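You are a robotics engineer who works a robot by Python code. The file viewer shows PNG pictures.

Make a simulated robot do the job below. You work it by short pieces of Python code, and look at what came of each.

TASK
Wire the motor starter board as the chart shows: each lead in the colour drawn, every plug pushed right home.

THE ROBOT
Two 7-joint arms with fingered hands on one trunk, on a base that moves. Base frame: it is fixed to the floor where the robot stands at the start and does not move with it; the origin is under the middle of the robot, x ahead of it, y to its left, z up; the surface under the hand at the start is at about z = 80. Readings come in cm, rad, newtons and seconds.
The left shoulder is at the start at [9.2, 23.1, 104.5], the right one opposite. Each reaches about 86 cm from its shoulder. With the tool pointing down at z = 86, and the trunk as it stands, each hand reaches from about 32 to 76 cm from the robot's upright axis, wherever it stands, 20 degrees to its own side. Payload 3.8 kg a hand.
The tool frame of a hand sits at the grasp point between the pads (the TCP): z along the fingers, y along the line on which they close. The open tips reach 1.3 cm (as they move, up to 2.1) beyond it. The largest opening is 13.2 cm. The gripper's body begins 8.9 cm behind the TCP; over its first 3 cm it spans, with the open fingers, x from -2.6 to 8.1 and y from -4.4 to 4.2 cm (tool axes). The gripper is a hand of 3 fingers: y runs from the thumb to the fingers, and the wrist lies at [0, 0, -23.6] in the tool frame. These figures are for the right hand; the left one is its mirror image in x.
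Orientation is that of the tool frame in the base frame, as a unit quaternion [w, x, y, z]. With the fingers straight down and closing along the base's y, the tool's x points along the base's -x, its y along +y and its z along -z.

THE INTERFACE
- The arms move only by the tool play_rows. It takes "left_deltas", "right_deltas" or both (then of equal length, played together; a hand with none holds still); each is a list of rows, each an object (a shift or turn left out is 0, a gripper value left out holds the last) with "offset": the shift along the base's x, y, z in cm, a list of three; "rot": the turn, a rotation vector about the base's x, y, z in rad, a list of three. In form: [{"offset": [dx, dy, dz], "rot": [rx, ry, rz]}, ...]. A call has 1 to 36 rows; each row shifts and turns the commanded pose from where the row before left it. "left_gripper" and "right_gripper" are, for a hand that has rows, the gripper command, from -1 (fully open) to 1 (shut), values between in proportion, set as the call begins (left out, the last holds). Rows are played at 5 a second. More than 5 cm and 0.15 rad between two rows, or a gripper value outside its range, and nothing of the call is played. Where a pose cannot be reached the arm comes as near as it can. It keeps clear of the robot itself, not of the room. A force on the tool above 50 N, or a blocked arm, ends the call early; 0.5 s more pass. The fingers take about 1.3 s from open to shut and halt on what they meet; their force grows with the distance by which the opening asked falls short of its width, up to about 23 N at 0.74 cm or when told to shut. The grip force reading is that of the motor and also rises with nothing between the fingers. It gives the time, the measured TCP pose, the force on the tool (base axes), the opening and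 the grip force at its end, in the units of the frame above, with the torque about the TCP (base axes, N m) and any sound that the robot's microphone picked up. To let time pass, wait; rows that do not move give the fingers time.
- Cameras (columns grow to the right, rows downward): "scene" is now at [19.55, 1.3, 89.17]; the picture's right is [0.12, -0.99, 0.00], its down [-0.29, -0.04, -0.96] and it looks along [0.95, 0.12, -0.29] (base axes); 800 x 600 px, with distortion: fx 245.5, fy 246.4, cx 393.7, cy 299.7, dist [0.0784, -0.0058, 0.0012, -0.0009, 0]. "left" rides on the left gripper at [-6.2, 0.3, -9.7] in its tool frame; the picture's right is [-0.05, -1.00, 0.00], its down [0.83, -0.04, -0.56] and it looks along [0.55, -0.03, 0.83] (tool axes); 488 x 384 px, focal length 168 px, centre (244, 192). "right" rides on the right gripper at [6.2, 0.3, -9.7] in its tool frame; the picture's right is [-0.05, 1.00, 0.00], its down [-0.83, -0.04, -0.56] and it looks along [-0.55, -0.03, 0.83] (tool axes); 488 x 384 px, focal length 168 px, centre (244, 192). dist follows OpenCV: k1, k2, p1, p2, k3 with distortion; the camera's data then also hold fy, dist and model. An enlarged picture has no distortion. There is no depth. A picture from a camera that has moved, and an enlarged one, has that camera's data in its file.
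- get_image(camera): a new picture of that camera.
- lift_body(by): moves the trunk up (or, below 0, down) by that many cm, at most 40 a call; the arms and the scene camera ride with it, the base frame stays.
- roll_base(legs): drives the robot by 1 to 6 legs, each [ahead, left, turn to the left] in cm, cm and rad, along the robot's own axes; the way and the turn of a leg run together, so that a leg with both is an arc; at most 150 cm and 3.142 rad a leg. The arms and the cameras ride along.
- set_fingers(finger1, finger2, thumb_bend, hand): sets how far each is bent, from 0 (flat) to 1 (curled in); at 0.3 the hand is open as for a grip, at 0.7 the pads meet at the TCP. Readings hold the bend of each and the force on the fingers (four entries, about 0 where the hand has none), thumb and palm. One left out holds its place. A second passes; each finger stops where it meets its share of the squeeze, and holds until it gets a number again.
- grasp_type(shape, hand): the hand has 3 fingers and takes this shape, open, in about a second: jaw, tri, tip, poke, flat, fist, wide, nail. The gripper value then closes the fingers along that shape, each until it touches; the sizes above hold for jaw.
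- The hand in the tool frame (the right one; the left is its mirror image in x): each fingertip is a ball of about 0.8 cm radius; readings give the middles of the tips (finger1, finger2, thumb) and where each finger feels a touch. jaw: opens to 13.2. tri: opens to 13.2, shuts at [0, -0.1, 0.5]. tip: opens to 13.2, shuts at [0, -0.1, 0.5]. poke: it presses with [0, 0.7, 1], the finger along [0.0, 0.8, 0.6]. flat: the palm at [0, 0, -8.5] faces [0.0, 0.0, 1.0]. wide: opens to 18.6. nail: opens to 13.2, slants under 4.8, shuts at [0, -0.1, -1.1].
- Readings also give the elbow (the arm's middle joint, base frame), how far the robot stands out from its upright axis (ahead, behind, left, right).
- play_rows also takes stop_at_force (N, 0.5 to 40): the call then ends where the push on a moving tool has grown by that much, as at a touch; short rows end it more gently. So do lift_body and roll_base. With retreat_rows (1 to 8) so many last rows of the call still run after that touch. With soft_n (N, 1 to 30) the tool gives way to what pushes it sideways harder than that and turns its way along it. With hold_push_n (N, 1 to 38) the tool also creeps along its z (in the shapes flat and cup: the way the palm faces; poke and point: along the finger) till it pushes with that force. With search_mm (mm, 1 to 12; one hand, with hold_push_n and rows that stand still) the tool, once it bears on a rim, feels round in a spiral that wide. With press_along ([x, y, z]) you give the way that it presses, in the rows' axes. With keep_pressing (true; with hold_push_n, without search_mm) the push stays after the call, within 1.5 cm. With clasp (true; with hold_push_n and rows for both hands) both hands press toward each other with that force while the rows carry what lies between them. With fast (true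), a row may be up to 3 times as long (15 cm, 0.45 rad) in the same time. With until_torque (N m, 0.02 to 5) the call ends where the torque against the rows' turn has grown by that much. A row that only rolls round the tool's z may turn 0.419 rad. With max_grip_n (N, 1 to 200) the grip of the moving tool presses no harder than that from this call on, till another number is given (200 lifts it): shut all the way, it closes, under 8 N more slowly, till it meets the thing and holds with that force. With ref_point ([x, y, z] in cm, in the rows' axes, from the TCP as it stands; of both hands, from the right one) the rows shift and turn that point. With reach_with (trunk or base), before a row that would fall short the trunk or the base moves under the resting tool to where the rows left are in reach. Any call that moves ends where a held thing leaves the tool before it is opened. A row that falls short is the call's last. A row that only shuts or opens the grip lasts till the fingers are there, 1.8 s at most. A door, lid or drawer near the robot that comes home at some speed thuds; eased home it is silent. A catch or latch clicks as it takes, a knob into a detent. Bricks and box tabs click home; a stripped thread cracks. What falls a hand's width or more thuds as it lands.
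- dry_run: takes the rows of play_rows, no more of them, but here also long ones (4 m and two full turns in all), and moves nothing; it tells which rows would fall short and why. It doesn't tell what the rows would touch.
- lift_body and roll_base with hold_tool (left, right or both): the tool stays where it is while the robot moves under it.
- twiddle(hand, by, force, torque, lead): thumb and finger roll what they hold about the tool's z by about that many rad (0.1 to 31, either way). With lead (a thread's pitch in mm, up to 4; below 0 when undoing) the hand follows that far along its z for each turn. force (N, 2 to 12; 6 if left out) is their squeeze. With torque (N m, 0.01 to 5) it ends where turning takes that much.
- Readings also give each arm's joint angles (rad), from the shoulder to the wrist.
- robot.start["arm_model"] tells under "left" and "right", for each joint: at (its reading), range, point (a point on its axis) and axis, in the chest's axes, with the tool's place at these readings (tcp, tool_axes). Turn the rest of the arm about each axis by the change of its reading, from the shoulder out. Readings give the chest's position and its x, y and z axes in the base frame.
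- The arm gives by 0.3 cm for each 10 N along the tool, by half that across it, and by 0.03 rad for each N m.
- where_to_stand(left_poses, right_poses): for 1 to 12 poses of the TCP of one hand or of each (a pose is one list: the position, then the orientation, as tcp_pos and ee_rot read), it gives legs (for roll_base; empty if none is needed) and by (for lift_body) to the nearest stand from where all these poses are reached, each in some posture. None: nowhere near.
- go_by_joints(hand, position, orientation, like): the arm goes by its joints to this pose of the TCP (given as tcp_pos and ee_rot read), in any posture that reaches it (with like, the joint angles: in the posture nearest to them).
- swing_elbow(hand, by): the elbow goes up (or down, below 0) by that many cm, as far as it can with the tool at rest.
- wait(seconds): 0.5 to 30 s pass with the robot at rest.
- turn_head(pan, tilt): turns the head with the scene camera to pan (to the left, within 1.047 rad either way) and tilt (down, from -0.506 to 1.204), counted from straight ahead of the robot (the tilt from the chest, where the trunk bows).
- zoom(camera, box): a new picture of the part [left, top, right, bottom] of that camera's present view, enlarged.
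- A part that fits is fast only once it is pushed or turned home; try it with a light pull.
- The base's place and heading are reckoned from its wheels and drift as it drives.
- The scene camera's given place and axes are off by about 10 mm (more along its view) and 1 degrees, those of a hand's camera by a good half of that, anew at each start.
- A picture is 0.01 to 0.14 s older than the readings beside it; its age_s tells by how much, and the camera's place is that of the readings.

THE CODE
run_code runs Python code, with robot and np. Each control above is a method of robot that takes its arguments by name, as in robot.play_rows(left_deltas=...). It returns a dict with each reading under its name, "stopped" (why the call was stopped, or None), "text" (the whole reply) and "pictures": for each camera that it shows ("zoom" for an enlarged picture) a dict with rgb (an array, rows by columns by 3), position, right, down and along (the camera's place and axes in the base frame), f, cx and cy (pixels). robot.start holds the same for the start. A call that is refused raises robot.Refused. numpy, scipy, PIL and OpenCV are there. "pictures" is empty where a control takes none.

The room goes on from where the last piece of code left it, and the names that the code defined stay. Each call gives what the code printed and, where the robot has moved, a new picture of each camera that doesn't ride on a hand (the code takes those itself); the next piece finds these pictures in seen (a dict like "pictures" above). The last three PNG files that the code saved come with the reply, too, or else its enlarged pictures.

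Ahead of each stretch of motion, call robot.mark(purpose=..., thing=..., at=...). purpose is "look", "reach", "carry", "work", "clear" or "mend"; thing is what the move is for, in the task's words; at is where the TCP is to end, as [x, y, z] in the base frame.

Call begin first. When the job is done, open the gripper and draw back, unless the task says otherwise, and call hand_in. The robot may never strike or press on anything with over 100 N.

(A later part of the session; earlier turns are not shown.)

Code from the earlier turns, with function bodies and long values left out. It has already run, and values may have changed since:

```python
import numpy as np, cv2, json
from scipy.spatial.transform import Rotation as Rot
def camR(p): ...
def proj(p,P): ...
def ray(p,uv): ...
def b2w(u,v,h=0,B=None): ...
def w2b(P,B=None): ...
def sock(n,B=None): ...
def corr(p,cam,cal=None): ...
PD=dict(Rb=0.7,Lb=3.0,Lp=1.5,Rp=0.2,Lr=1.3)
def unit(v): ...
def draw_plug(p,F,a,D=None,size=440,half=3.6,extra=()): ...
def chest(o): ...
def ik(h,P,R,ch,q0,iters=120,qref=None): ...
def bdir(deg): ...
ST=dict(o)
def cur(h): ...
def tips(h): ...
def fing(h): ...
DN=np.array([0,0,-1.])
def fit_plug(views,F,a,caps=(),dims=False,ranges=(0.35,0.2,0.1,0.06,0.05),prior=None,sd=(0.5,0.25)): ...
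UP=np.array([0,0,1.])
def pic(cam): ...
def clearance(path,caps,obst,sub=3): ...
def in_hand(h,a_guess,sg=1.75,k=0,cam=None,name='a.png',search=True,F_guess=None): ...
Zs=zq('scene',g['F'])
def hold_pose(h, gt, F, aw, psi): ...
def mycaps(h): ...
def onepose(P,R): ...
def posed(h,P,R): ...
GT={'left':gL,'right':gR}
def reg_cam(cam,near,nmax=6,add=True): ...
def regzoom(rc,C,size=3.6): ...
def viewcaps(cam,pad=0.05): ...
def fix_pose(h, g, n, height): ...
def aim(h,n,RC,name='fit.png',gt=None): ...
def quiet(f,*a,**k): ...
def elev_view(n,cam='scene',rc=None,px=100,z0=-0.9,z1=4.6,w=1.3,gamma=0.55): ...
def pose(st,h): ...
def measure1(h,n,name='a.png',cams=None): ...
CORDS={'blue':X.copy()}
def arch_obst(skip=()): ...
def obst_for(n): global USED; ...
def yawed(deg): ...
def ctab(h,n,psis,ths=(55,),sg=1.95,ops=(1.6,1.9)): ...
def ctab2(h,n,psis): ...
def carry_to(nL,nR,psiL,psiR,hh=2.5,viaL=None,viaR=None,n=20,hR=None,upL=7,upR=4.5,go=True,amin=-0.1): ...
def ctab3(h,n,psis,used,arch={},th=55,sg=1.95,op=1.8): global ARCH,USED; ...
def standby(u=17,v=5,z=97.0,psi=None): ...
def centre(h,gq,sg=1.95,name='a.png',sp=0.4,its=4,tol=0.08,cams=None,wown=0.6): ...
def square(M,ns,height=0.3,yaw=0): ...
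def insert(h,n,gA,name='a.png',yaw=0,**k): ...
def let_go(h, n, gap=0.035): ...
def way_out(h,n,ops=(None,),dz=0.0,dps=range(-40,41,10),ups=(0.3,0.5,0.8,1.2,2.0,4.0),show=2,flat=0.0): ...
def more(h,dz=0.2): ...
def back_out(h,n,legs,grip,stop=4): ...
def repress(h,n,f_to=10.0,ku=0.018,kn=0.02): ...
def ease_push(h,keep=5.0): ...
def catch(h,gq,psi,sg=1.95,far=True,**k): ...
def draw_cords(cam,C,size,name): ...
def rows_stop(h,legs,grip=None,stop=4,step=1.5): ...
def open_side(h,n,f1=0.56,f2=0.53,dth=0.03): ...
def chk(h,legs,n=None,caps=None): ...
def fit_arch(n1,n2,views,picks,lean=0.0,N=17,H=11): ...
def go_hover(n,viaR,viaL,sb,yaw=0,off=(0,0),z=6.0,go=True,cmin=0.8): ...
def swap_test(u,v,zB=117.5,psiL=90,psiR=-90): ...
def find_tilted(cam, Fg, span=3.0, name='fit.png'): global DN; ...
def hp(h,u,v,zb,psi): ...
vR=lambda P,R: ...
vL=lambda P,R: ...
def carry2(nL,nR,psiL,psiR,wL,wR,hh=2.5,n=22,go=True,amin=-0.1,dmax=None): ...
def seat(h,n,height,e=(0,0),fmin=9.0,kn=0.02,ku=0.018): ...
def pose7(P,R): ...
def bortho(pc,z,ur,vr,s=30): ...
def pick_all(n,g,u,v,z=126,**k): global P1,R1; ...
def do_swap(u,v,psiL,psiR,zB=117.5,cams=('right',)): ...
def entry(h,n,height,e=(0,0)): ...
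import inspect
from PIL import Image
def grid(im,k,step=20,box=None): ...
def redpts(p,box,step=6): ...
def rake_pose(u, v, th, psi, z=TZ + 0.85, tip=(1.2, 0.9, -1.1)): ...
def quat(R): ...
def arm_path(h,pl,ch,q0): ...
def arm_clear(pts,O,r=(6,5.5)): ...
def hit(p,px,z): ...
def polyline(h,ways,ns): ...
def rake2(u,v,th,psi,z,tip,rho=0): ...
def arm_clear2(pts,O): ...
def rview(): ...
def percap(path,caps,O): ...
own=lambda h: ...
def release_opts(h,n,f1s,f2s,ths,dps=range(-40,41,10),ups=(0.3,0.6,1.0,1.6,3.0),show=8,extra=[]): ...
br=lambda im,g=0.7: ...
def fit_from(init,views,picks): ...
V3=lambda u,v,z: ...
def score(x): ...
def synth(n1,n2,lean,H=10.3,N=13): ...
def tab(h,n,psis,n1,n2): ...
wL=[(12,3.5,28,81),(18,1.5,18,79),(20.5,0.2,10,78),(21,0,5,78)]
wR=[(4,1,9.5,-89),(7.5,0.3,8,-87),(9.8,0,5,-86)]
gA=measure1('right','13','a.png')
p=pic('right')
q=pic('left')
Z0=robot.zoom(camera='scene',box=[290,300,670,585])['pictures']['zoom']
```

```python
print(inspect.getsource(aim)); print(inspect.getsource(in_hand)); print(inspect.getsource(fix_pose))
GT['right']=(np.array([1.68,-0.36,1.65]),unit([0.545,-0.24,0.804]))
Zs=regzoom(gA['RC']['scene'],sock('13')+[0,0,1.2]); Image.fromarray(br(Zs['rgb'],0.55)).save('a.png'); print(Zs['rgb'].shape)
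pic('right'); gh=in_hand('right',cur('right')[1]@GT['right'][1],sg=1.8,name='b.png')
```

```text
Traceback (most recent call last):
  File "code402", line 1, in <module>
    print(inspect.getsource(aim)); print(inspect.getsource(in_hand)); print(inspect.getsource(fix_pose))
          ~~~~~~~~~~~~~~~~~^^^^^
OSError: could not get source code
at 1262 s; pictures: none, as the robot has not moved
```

```python
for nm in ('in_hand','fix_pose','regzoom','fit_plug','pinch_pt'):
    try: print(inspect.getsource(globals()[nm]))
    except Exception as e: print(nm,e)
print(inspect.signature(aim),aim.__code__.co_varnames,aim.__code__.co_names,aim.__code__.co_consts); print(PD)
GT['right']=(np.array([1.68,-0.36,1.65]),unit([0.545,-0.24,0.804]))
Zs=regzoom(gA['RC']['scene'],sock('13')+[0,0,1.2]); Image.fromarray(br(Zs['rgb'],0.55)).save('a.png'); print(Zs['rgb'].shape)
pic('right'); gh=in_hand('right',cur('right')[1]@GT['right'][1],sg=1.8,name='b.png')
```

```text
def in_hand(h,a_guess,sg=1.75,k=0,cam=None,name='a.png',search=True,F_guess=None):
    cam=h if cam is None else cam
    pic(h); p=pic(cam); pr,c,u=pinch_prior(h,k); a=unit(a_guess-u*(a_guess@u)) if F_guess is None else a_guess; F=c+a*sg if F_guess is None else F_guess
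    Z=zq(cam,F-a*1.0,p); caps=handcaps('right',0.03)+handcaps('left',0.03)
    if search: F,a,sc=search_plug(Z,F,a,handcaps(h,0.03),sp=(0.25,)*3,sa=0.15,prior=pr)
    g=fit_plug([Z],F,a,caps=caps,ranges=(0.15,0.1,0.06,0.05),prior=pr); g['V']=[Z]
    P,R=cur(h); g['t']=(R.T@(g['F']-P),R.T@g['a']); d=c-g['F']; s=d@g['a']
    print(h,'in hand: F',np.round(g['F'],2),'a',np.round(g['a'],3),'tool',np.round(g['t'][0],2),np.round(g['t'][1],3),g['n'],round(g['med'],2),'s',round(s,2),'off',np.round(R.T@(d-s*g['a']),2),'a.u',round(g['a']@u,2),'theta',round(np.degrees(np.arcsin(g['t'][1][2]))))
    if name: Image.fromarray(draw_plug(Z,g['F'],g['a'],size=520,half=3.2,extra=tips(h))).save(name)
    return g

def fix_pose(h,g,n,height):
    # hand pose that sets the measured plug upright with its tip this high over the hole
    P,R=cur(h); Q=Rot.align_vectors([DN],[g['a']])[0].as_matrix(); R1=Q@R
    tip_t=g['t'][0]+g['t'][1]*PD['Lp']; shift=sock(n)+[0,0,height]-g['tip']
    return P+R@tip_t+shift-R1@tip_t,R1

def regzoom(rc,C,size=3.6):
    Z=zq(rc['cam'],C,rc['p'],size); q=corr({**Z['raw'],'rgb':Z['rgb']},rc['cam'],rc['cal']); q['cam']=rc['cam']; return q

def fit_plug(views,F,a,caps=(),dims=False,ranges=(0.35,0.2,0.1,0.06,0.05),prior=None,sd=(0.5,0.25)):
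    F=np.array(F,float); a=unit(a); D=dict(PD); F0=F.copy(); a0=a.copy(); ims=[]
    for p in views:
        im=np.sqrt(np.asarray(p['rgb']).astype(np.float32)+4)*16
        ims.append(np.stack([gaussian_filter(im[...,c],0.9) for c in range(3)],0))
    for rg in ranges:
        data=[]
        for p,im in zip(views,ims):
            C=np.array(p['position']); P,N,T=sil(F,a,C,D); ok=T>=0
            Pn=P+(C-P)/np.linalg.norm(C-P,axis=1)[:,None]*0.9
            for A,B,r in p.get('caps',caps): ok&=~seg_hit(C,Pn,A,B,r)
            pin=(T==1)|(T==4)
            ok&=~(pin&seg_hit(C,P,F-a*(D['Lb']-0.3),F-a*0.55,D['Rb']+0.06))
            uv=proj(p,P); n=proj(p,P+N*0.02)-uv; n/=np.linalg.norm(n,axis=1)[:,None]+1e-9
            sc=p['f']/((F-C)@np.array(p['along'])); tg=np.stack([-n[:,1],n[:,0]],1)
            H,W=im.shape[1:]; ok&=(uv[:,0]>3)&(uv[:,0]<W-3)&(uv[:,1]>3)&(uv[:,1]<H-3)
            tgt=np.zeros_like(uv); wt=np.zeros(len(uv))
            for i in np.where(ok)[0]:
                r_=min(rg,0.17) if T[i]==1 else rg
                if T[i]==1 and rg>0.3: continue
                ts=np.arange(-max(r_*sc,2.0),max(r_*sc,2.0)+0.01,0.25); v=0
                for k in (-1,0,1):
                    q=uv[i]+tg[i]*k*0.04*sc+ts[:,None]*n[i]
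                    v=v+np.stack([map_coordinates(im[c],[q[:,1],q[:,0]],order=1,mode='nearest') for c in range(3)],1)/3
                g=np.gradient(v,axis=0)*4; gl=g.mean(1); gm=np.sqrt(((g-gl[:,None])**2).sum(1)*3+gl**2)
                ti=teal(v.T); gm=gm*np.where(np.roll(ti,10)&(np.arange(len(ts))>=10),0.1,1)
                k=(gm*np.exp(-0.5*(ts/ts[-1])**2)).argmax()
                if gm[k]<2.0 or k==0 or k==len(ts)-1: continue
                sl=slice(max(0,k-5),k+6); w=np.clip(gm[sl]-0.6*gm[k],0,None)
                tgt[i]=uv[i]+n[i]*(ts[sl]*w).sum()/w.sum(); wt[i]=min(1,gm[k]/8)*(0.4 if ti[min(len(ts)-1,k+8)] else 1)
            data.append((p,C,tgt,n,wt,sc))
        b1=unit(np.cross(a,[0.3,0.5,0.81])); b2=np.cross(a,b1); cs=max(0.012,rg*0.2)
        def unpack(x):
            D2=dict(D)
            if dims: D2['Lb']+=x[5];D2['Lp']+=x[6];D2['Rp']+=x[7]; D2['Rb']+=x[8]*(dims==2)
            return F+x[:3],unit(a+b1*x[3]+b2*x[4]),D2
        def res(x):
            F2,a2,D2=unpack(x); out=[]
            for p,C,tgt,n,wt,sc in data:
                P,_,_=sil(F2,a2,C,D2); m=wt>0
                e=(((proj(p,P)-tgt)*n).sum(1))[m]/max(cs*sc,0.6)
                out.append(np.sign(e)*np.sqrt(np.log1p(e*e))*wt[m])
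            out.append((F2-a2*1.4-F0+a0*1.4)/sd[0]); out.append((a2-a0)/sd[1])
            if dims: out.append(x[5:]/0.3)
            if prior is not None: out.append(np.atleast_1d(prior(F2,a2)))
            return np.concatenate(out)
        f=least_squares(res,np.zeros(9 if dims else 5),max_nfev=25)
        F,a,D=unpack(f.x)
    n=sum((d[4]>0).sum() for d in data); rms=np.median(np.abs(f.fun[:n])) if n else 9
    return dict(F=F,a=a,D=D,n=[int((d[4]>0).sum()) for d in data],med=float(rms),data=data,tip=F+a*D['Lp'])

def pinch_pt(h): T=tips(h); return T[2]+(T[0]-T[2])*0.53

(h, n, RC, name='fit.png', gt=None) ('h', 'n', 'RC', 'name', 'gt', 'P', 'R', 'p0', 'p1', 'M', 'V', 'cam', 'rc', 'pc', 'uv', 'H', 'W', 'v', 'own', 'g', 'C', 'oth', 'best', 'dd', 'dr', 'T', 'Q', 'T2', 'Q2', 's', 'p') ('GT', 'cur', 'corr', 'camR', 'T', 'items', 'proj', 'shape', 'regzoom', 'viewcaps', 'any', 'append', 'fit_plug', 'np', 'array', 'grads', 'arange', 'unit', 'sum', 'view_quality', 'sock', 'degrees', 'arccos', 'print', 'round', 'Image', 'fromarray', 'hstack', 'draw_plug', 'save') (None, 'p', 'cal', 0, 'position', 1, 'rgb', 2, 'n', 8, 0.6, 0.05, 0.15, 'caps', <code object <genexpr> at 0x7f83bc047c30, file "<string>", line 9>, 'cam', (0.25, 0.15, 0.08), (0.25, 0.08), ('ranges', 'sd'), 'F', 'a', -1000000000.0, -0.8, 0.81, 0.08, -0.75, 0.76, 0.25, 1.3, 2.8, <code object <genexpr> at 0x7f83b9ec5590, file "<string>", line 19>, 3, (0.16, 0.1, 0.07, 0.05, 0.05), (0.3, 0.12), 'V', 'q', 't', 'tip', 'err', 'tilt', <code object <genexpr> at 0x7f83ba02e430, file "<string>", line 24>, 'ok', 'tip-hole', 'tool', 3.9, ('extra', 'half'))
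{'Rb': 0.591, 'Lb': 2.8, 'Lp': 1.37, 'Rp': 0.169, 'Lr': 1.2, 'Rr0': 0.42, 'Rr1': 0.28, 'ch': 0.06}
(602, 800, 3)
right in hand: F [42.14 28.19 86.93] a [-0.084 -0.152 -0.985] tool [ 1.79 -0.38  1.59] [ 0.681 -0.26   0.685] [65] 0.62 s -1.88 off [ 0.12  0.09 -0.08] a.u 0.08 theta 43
at 1262 s; pictures: a.png, b.png
```

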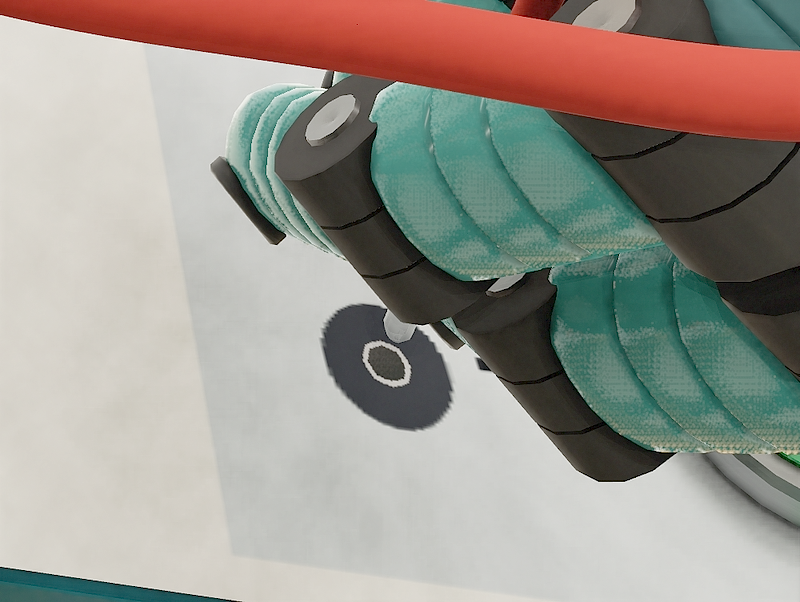

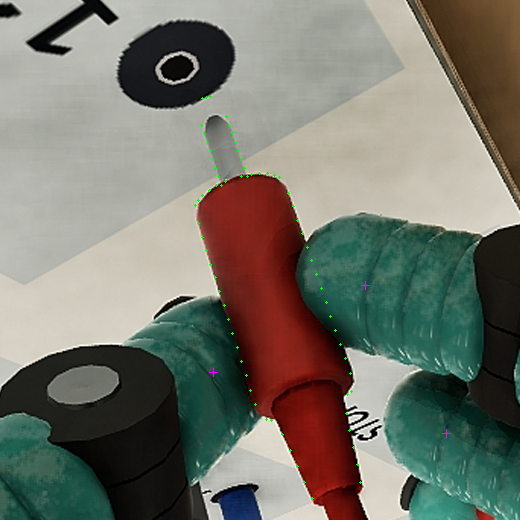

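```python
def measure2(h,n,others=(),name='a.png',ranges=(0.07,0.05,0.04),pick=None,RC=None):
    RC=RC or {c_:quiet(reg_cam,c_,[n],4) for c_ in (h,)+tuple(others)}
    P,R=cur(h); p0=corr(RC[h]['p'],h); p1=corr(RC[h]['p'],h,RC[h]['cal']); M=camR(p1)@camR(p0).T
    to=lambda X:np.array(p1['position'])+M@(X-np.array(p0['position'])); F=to(P+R@GT[h][0]); a=M@R@GT[h][1]
    V=[]
    for c_ in (h,)+tuple(others):
        v=regzoom(RC[c_],F-a*0.6); v['caps']=viewcaps(c_,0.05 if c_==h else 0.15); V.append(v)
    pr=None
    if pick is not None:
        pv,uv=pick; d=ray(pv,uv); pr=lambda F_,a_:np.cross(F_+a_*(PD['Lp']-0.1)-np.array(pv['position']),d)/0.02
    g=fit_plug(V if pick is None else V[:1],F,a,ranges=ranges,sd=(0.12,0.04),prior=pr); g['V']=V; g['RC']=RC
    Fb=np.array(p0['position'])+M.T@(g['F']-np.array(p1['position'])); g['t']=(R.T@(Fb-P),R.T@M.T@g['a'])
    g['err']=g['tip']-sock(n); g['tilt']=np.degrees(np.arccos(-g['a'][2])); g['ok']=g['med']<0.45 and g['n'][0]>45
    print(h,n,'tip-hole',g['err'].round(2),'tilt',round(g['tilt'],1),g['a'][:2].round(3),g['n'],round(g['med'],2),'tool',g['t'][0].round(2),g['t'][1].round(3),'reg',[RC[c]['n'] for c in RC])
    Image.fromarray(np.hstack([draw_plug(v,g['F'],g['a'],size=600,half=3.4,extra=[sock(n)]) for v in V])).save(name); return g
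g1=measure2('right','13',('scene',),name='a.png',pick=(Zs,(398,333)))
g1b=measure2('right','13',(),name='b.png')
```

```text
right 13 tip-hole [-0.18  0.19  0.96] tilt 1.5 [0.016 0.021] [65] 0.35 tool [ 1.7  -0.34  1.61] [ 0.531 -0.248  0.81 ] reg [3, 4]
right 13 tip-hole [-0.16  0.23  0.93] tilt 1.7 [0.018 0.023] [65] 0.24 tool [ 1.68 -0.35  1.66] [ 0.529 -0.248  0.812] reg [3]
at 1262 s; pictures: a.png, b.png
```

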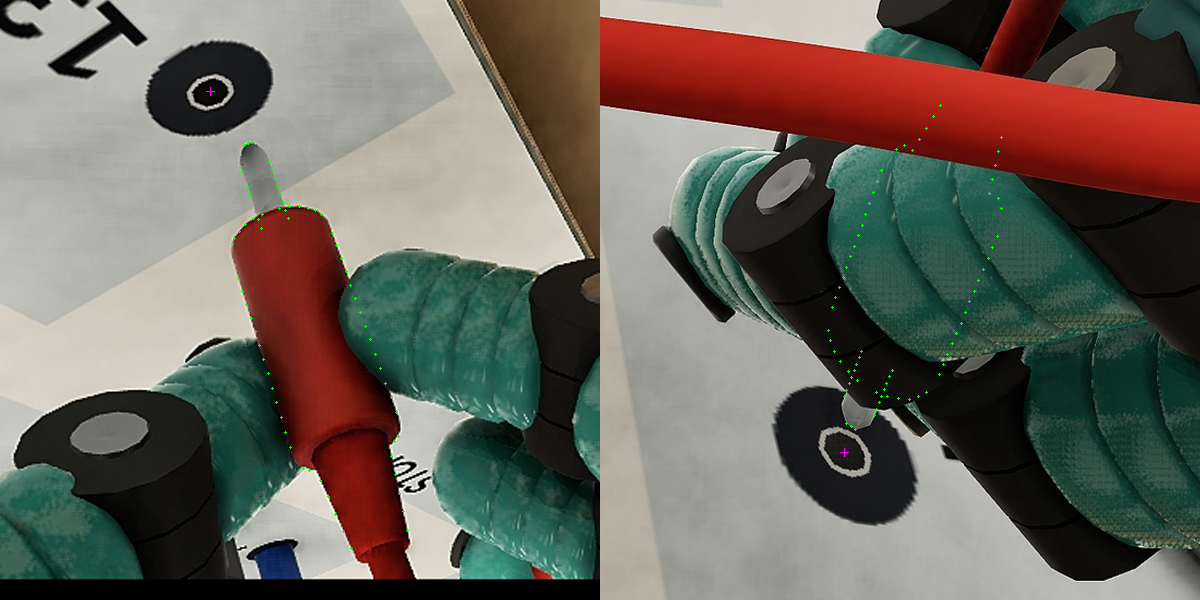

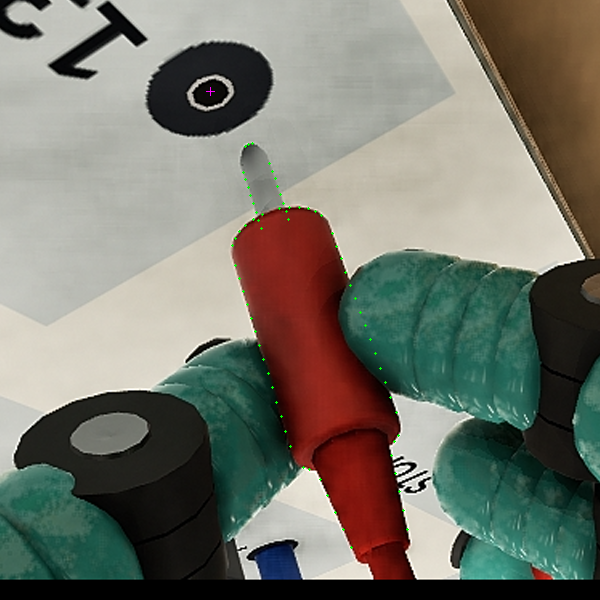

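```python
GT['right']=g1['t']
robot.mark(purpose='work',thing='red lead plug into socket 13',at=[float(x) for x in cur('right')[0]+[0,0,-2.3]])
quiet(square,{'right':g1},{'right':'13'})
g2=measure2('right','13',('scene',),name='a.png')
g2b=measure2('right','13',(),name='b.png',RC=g2['RC'])
```

```text
right 13 tip-hole [ 0.01 -0.03  0.29] tilt 2.6 [-0.015 -0.043] [64, 5] 0.39 tool [ 1.71 -0.35  1.58] [ 0.566 -0.254  0.784] reg [2, 4]
right 13 tip-hole [0.03 0.01 0.25] tilt 2.6 [-0.016 -0.043] [63] 0.32 tool [ 1.69 -0.36  1.64] [ 0.567 -0.254  0.784] reg [2, 4]
at 1264 s; pictures: scene, a.png, b.png
```

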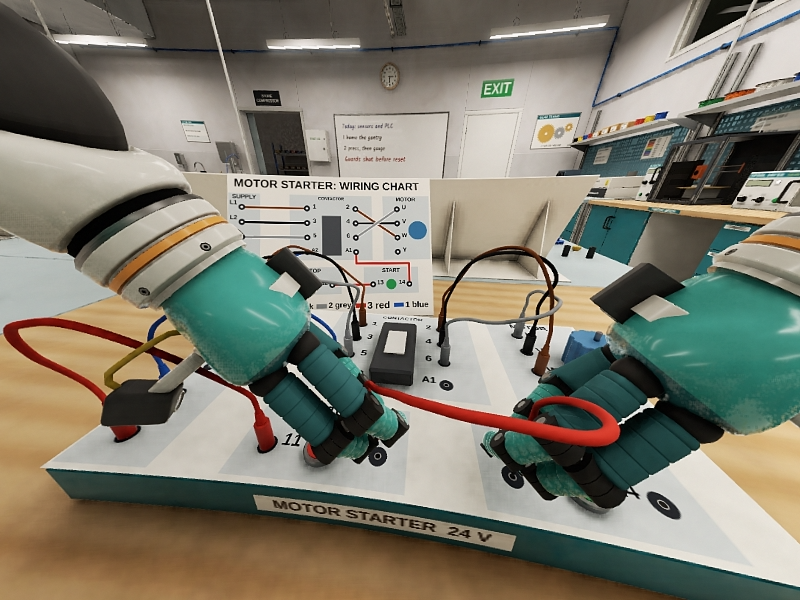

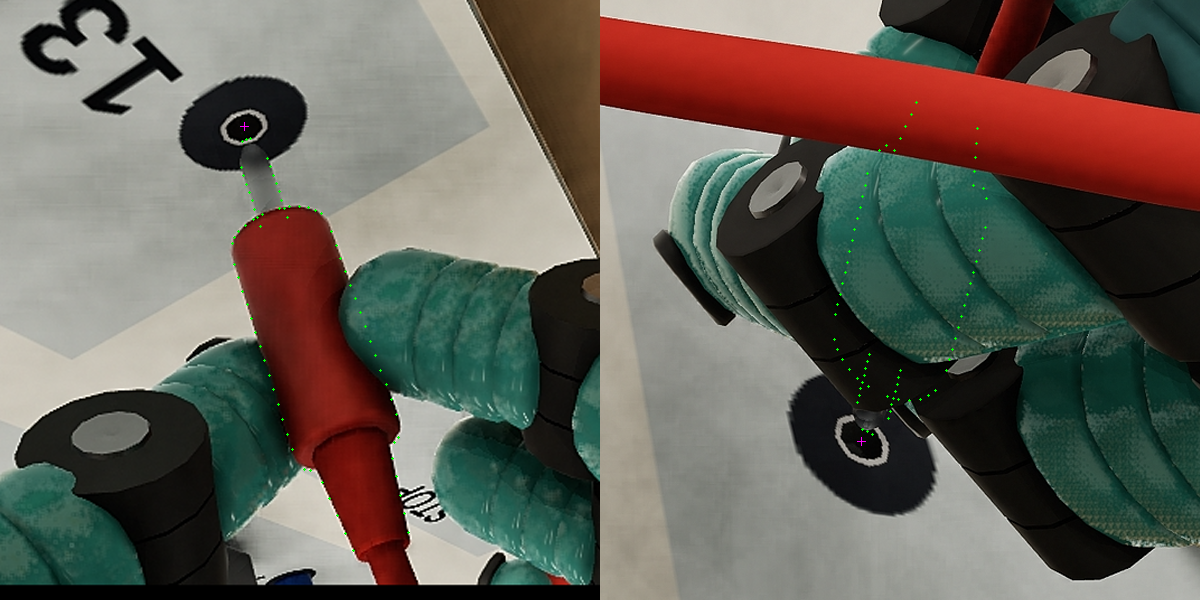

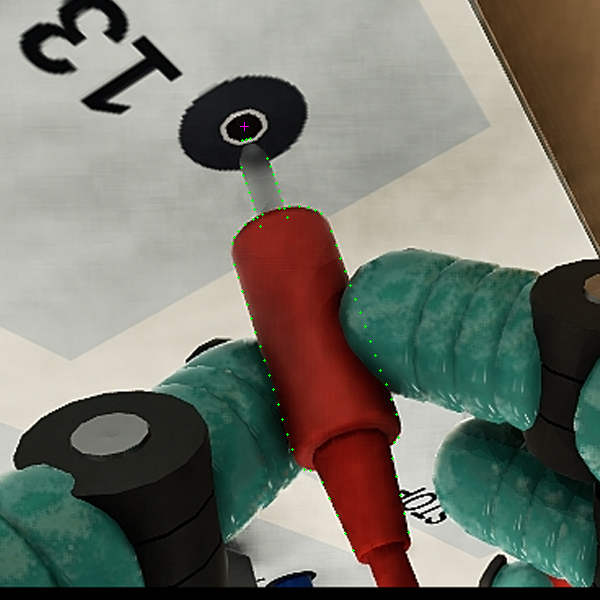

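```python
ok=seat('right','13',0.3,(0.0,0.0)); print(ok)
ims=[elev_view('13',c,gamma=0.45) for c in ('scene','right')]; Image.fromarray(np.hstack(ims)).resize((780,825),Image.BICUBIC).save('b.png')
```

```text
right 13 entry pinch moved [0.01 0.07] gap~ 0.56 F [0.8 0.2 2.8]  [] [17.7, 17.6] off 0.11
right 13 push pinch moved [0.02 0.01] gap~ -0.09 F [ 0.4 -0.4 10.1]  ['heard: snap'] [18.2, 18.7] off 0.31
True
at 1269 s; pictures: scene, b.png
```

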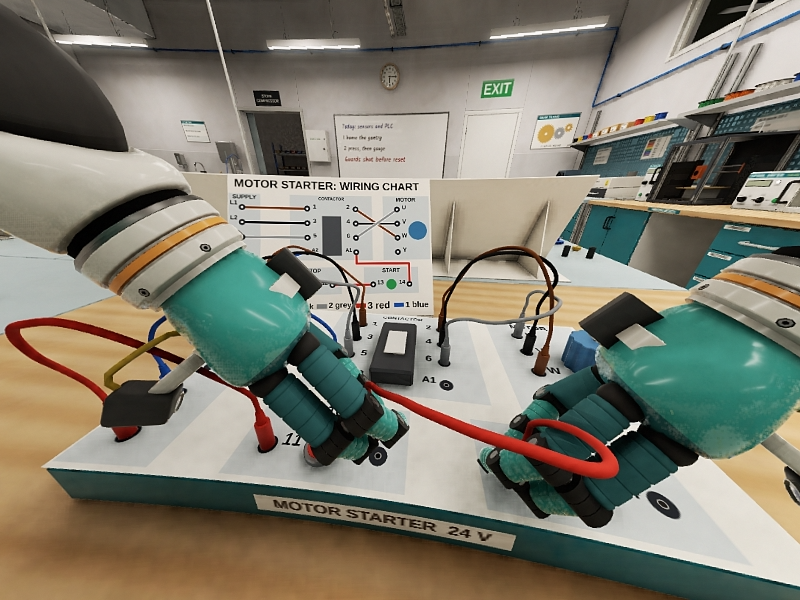

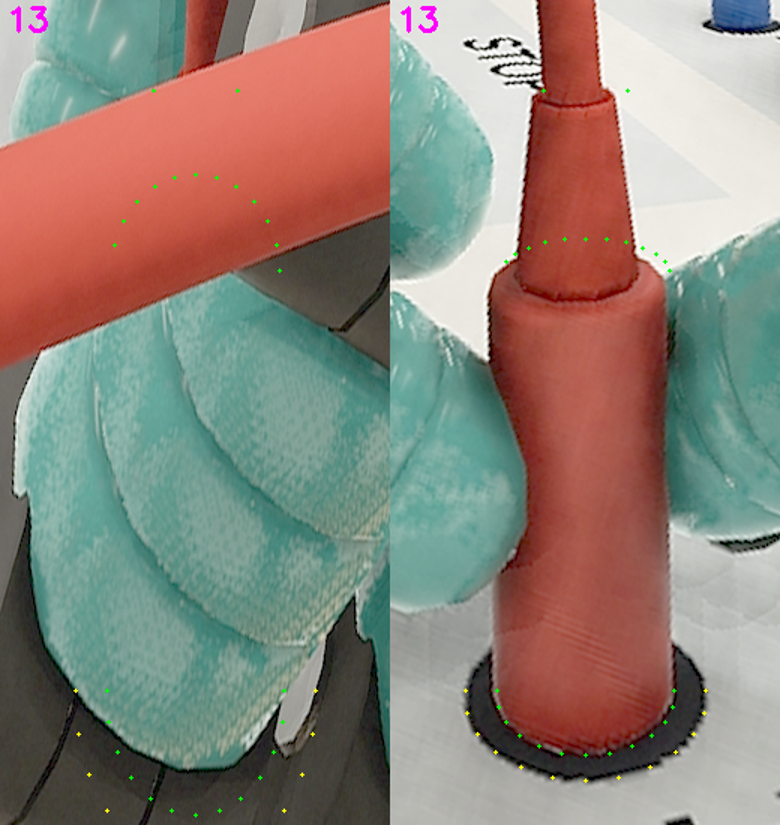

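```python
robot.mark(purpose='clear',thing='red lead plug in socket 13',at=[float(x) for x in cur('right')[0]+bdir(-100)*9+[0,0,4]])
ease_push('right',4.0); open_side('right','13',f1=0.52,f2=0.47)
print([w2b(t).round(1) for t in tips('right')])
res=way_out('right','13',flat=0.05,show=5)
p=pic('right'); q=pic('left'); Image.fromarray(np.hstack([q['rgb'],p['rgb']]).astype(np.uint8)).resize((1464,576),Image.BICUBIC).save('b.png')
```

```text
eased [-0.3 -0.   3.9]
right tips [[1.21, 3.52, 0.42], [-1.22, 4.49, 0.46], [0.03, -1.52, 0.4]] bend [0.54, 0.48, 0.66] forces [0.1, 0.0, 0.0, 0.0, 0.0, 0.1] touch None F [-0.21, -0.01, 1.25] grip 0.0
[array([11.1, -3.1,  1.9]), array([13.3, -2.8,  3.4]), array([10. ,  1.9,  1.3])]
right 13 op None psi -107 (0.3, (1.74, 4.94, 0.63))
right 13 op None psi -97 (0.3, (1.36, 5.18, 0.56))
right 13 op None psi -97 (0.5, (1.75, 5.19, 0.55))
right 13 op None psi -107 (0.5, (2.07, 4.68, 0.62))
right 13 op None psi -87 (0.5, (1.49, 5.27, 0.47))
at 1270 s; pictures: scene, b.png
```

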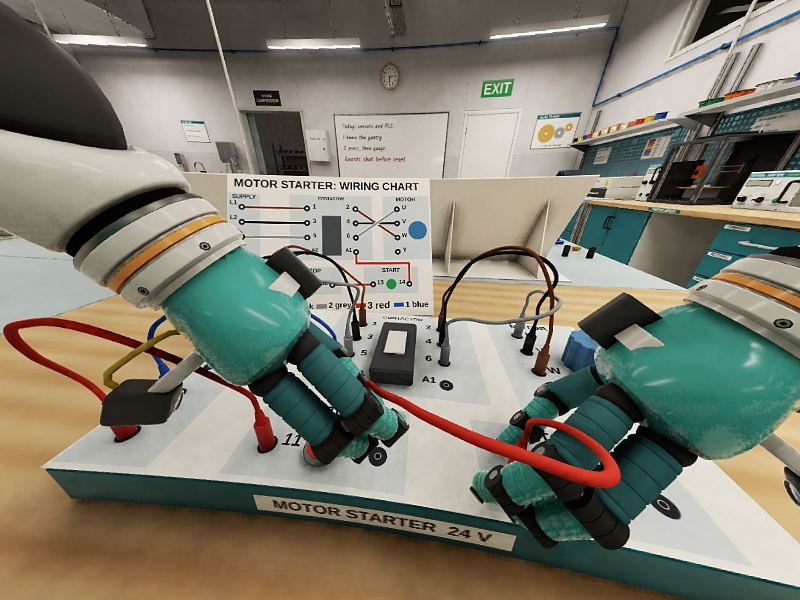

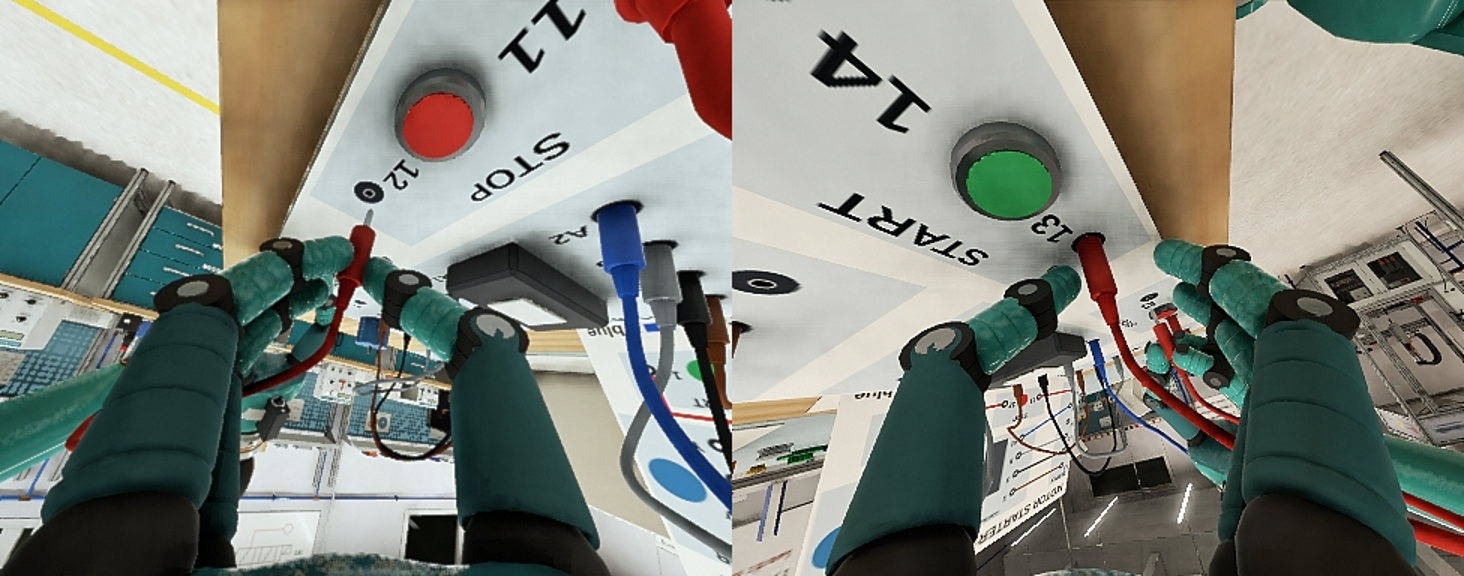

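```python
print(GT['left']); fing('left')
g1=measure2('left','12',('right',),name='a.png',ranges=(0.15,0.1,0.07,0.05))
```

```text
(array([-1.61116056, -0.36847824,  1.84493507]), array([-0.57982208, -0.18161796,  0.79424258]))
left tips [[-1.18, 1.01, 0.18], [1.23, 2.1, 0.49], [-0.03, -0.93, 0.38]] bend [0.7, 0.62, 0.69] forces [16.6, 0.0, 0.0, 0.1, 16.3, 0.0] touch [[-0.79, 0.59, 0.25], None, [-0.26, -0.37, 0.35]] F [0.05, 0.23, -0.16] grip 16.5
left 12 tip-hole [0.29 0.1  1.04] tilt 4.2 [ 0.065 -0.033] [64, 61] 0.44 tool [-1.47 -0.3   1.88] [-0.534 -0.228  0.814] reg [2, 2]
at 1270 s; pictures: a.png
```

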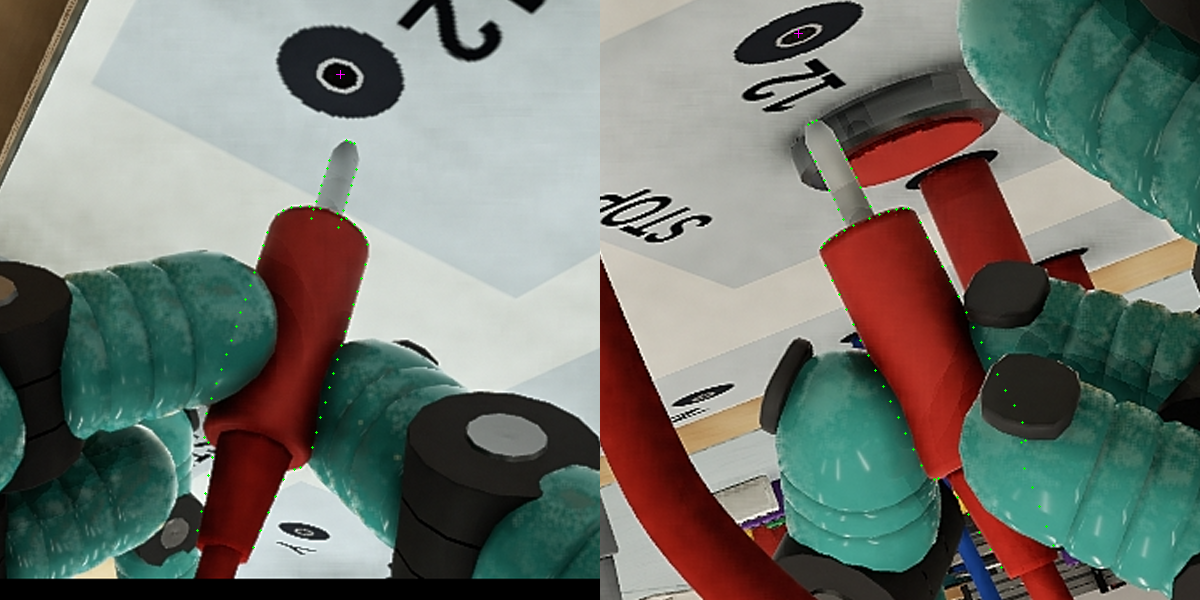

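```python
GT['left']=g1['t']
robot.mark(purpose='work',thing='red lead plug into socket 12',at=[float(x) for x in cur('left')[0]+[0,0,-2.4]])
quiet(square,{'left':g1},{'left':'12'})
g2=measure2('left','12',('right',),name='a.png')
if np.linalg.norm(g2['err'][:2])<0.25 and g2['tilt']<3.5 and 0.05<g2['err'][2]<0.6 and g2['med']<0.5:
    ok=seat('left','12',g2['err'][2],g2['err'][:2]*0.8); print(ok)
    ims=[elev_view('12',c,gamma=0.45) for c in ('left','right')]; Image.fromarray(np.hstack(ims)).resize((780,825),Image.BICUBIC).save('b.png')
```

```text
left 12 tip-hole [-0.07 -0.01  0.34] tilt 0.3 [-0.001 -0.004] [61, 58] 0.56 tool [-1.47 -0.29  1.88] [-0.531 -0.228  0.816] reg [2, 2]
at 1271 s; pictures: scene, a.png
```

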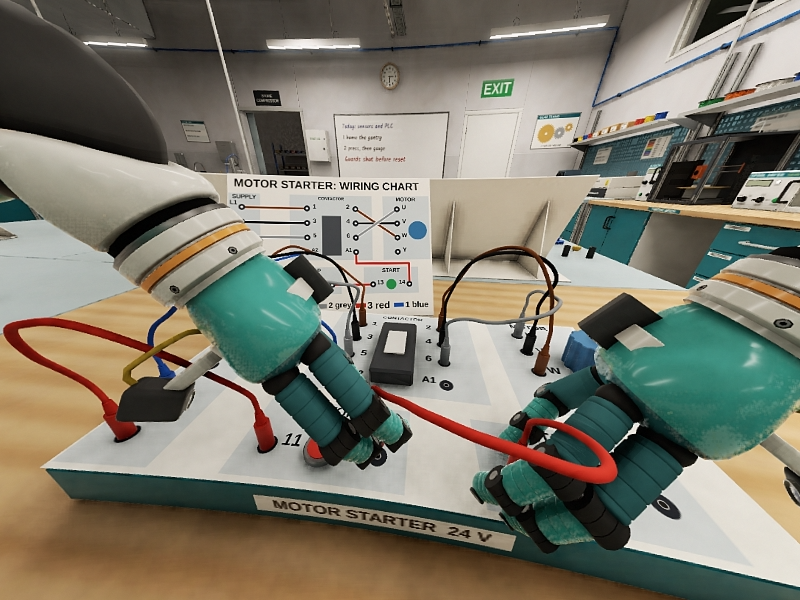

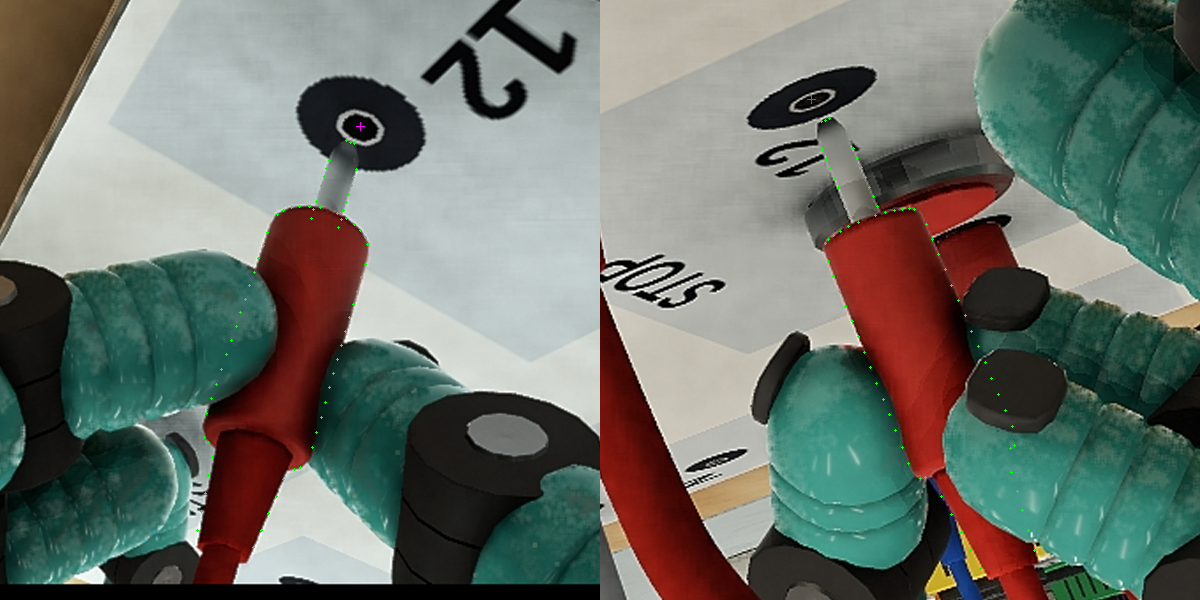

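```python
P,R=cur('left'); O,AO=obst_for('12'); path=(np.array([P,P-UP*2.0]),Rot.from_matrix([R]*2))
c1=clearance(path,mycaps('left'),O,3); c2=clearance(path,mycaps('left'),AO,3); print(c1,c2,clearance(path,mycaps('left'),posed('right',*cur('right')),3))
assert c1[0]>0.5 and c2[0]>0.3
ok=seat('left','12',g2['err'][2],g2['err'][:2]*0.8); print(ok)
ims=[elev_view('12',c,gamma=0.45) for c in ('left','right')]; Image.fromarray(np.hstack(ims)).resize((780,825),Image.BICUBIC).save('b.png')
```

```text
(1.98, {'row': np.float64(1.0), 'cap': 11, 'ob': 12}) (1.38, {'row': np.float64(1.0), 'cap': 17, 'ob': 80}) (4.27, {'row': np.float64(1.0), 'cap': 6, 'ob': 5})
left 12 entry pinch moved [0.01 0.06] gap~ 0.45 F [0.7 0.1 5.4]  [] [17.9, 16.6] off -0.18
left 12 push pinch moved [-0.16 -0.14] gap~ -0.21 F [1.  0.  8.3]  ['heard: snap'] [18.6, 17.0] off -0.19
left 12 more pinch moved [-0.04 -0.06] gap~ -0.06 F [-0.1  0.1 11.4]  [] [18.4, 18.2] off -0.25
True
at 1276 s; pictures: scene, b.png
```

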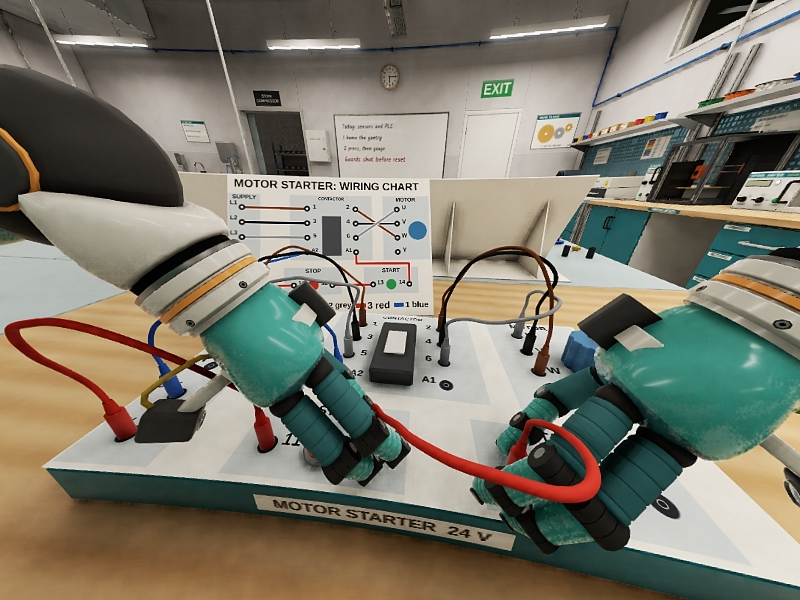

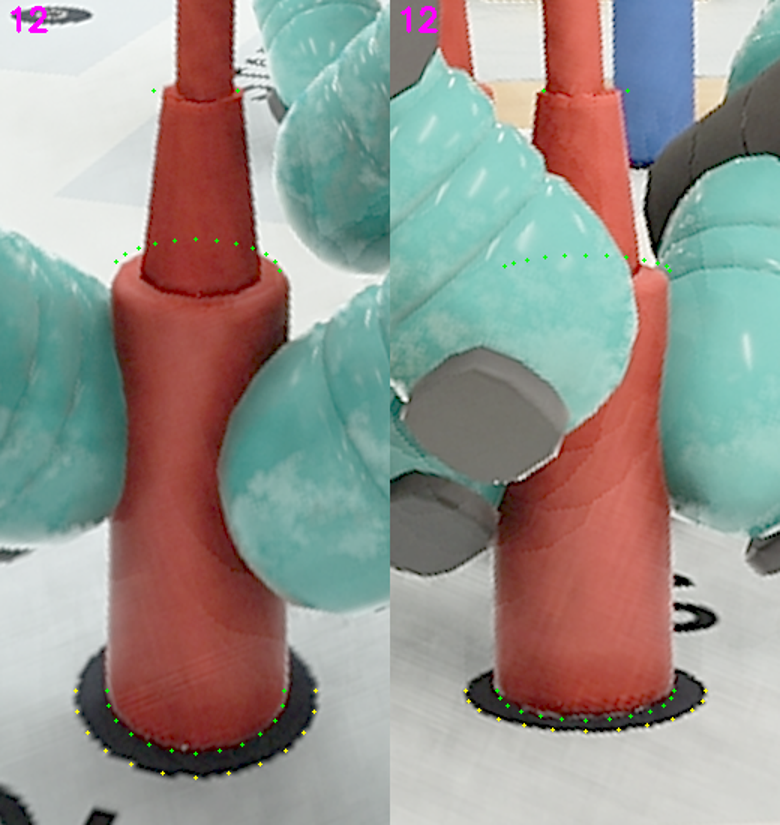

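```python
robot.mark(purpose='clear',thing='red lead plugs in sockets 12 and 13',at=[float(x) for x in cur('right')[0]+bdir(-100)*9+[0,0,4]])
ease_push('left',4.0); open_side('left','12',f1=0.53,f2=0.48)
legs=[unit(bdir(-102)+UP*0.4)*5,unit(bdir(-95)+UP*0.3)*6]
chk('right',legs,'13')
rows_stop('right',legs); print([w2b(t).round(1) for t in tips('right')]); print([w2b(t).round(1) for t in tips('left')])
res=way_out('left','12',dps=range(-50,31,10),flat=0.0,show=6)
p=pic('right'); q=pic('left'); Image.fromarray(np.hstack([q['rgb'],p['rgb']]).astype(np.uint8)).resize((1464,576),Image.BICUBIC).save('b.png')
```

```text
eased [ 0.1 -0.3  5.1]
left tips [[-1.2, 3.59, 0.53], [1.2, 4.41, 0.48], [0.03, -1.37, 0.42]] bend [0.53, 0.48, 0.67] forces [0.0, 0.0, 0.0, 0.1, 0.0, 0.0] touch None F [0.09, 0.05, 1.42] grip 0.0
(1.7, {'row': np.float64(0.6), 'cap': 10, 'ob': 13}) (5.19, {'row': np.float64(0.2), 'cap': 15, 'ob': 100}) 0.33
right moved [ -0.5 -10.6   3.6]  [] [0.9, 0.3, 0.0] None
[array([ 0.8, -1.9,  5.5]), array([ 2.7, -1.4,  7. ]), array([-0.5,  3.3,  4.9])]
[array([19.7, -3.4,  1.8]), array([17.7, -2.9,  3.3]), array([21.1,  1.5,  1.4])]
left 12 op None psi 112 (4.0, (2.31, 0.88, 0.13))
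left 12 op None psi 102 (4.0, (2.33, 0.92, 0.11))
left 12 op None psi 92 (2.0, (2.33, 0.11, 0.11))
left 12 op None psi 92 (4.0, (2.35, 1.0, 0.09))
left 12 op None psi 102 (2.0, (2.31, -0.1, 0.15))
left 12 op None psi 82 (4.0, (2.36, 1.12, 0.07))
at 1283 s; pictures: scene, b.png
```

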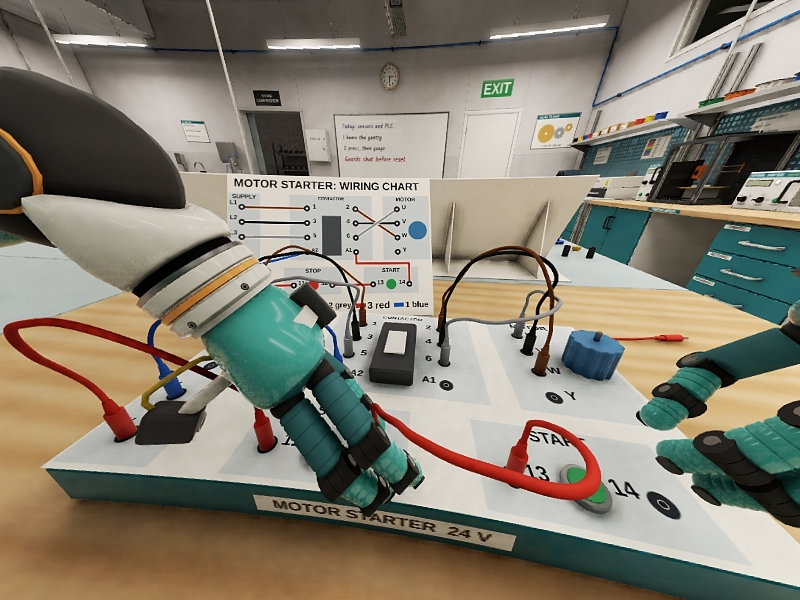

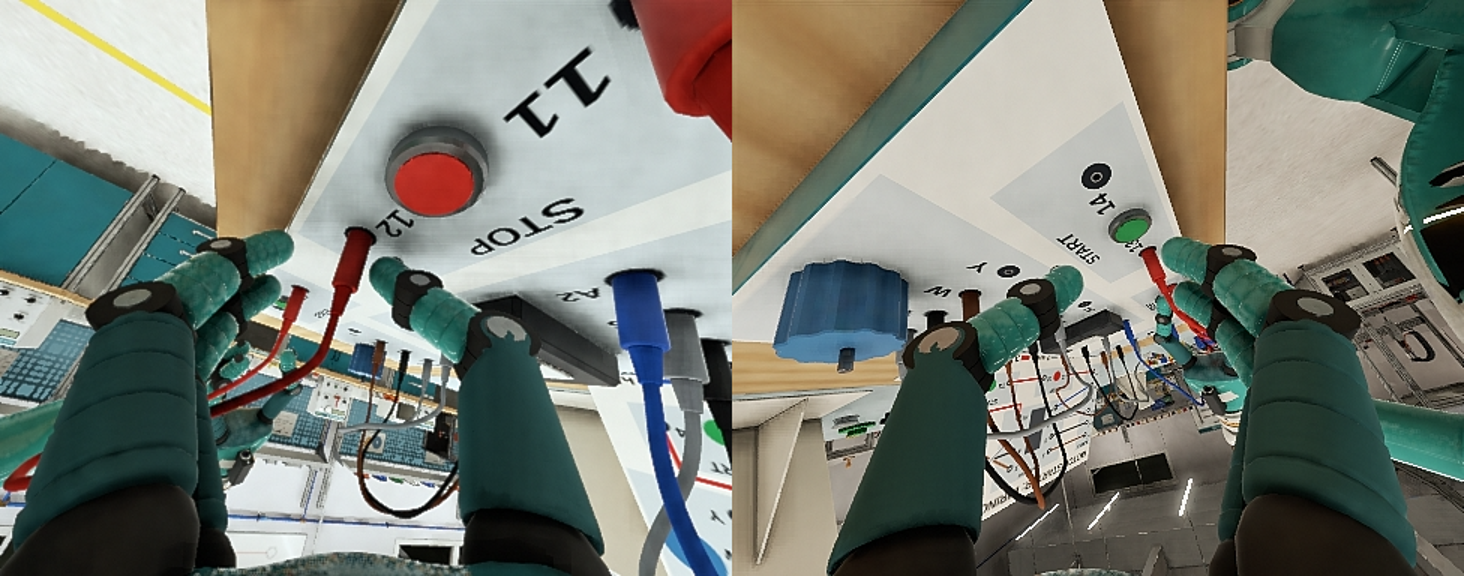

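```python
ps=pic('scene'); Vs=[corr(ps,'scene'),corr(p,'right'),corr(q,'left')]
pk=[[(376,409),(392,420),(415,438),(445,455),(480,468),(520,481),(555,490),(585,488),(594,472),(580,447),(560,430),(535,424),(524,436)],
    [((x-732)/1.5,y/1.5) for x,y in ((1168,295),(1180,315),(1195,331),(1208,342))],
    [(x/1.5,y/1.5) for x,y in ((334,318),(324,348),(300,368),(260,392),(220,409),(285,330),(276,350),(250,375),(220,396),(25,468),(10,485))]]
init=np.array([b2w(*w) for w in ((21,0,4),(20.8,-0.3,5.9),(19.8,-1.5,7.4),(18.6,-3,8.4),(17.3,-4.6,9.2),(16,-6,10),(14.6,-7.2,10.8),(13,-7.8,11.5),(11.5,-7.2,11.7),(10.5,-5.8,11.2),(10,-4.2,10.2),(9.8,-2.6,9),(9.8,-1.2,7.6),(10,-0.2,5.9),(10,0,4))])
Yr=fit_from(init,Vs,pk)
ims=[]
for p_ in Vs:
    im=np.asarray(p_['rgb']).astype(np.uint8); k=450/im.shape[0]; im=cv2.resize(im,None,fx=k,fy=k).copy()
    for q_ in proj(p_,Yr)*k: cv2.circle(im,(int(q_[0]),int(q_[1])),3,(255,255,0),-1)
    ims.append(im)
Image.fromarray(np.hstack(ims)).save('a.png')
CORDS['red3']=Yr
def opt_out(h,n,x0,iters=350,free_end=0.0,seed=0):
    O,AO=obst_for(n); own_=[(sock(n)+[0,0,0.6],sock(n)+[0,0,2.2],0.59),(sock(n),sock(n)+[0,0,4],0.3)]
    P,R=cur(h); cp=mycaps(h); rng=np.random.default_rng(seed)
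    def score(x):
        pts=np.array([P+V3(*x[i:i+3]) for i in (0,3,6,9)]); path=(pts,Rot.from_matrix([R]*4))
        c=(clearance(path,cp,O,4)[0],clearance(path,cp,AO,6)[0],clearance(path,cp,own_,5)[0]); L=np.linalg.norm(np.diff(pts,axis=0),axis=1).sum()
        return min(c[0],c[1],c[2]+0.3,0.9)+0.05*sum(np.minimum(c,1.2))-0.01*L,c
    x=np.array(x0,float); s,c=score(x); print(s,c)
    for it in range(iters):
        y=x+rng.normal(size=12)*np.array([0.1]*3+[0.35]*3+[0.6]*3+[free_end]*3)*(rng.random(12)<0.5)
        if np.linalg.norm(y[:3])>1.0: continue
        s2,c2=score(y)
        if s2>s: x,s,c=y,s2,c2
    print(x.round(2),round(s,2),c); pts=[np.zeros(3)]+[V3(*x[i:i+3]) for i in (0,3,6,9)]; return [pts[i+1]-pts[i] for i in range(4)]
P,R=cur('left'); print(clearance(onepose(P,R),mycaps('left'),arch_obst()))
legs=opt_out('left','12',[0.6,0.2,0.6, 2.5,-0.3,3, 4,-0.5,7, 4,0,12])
```

```text
cost 15.8 len 29.5
[[21.0, -0.0, 4.0], [20.9, -0.2, 6.1], [20.4, -1.6, 7.6], [19.7, -3.1, 8.9], [18.9, -4.7, 10.1], [17.9, -6.2, 11.2], [16.6, -7.4, 12.2], [14.5, -7.9, 12.3], [12.5, -7.9, 12.0], [11.0, -6.4, 11.4], [10.5, -4.6, 10.5], [10.3, -2.8, 9.4], [10.1, -1.3, 7.9], [10.1, -0.3, 6.1], [10.0, 0.0, 4.0]]
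(-0.0, {'row': np.float64(0.0), 'cap': 8, 'ob': 111})
-0.4415323125048323 (2.19, -0.39, 0.64)
[ 0.97 -0.18 -0.11  1.89 -1.12  2.48  3.3  -2.35  4.21  4.    0.   12.  ] 0.81 (1.43, 0.82, 0.52)
at 1283 s; pictures: a.png
```

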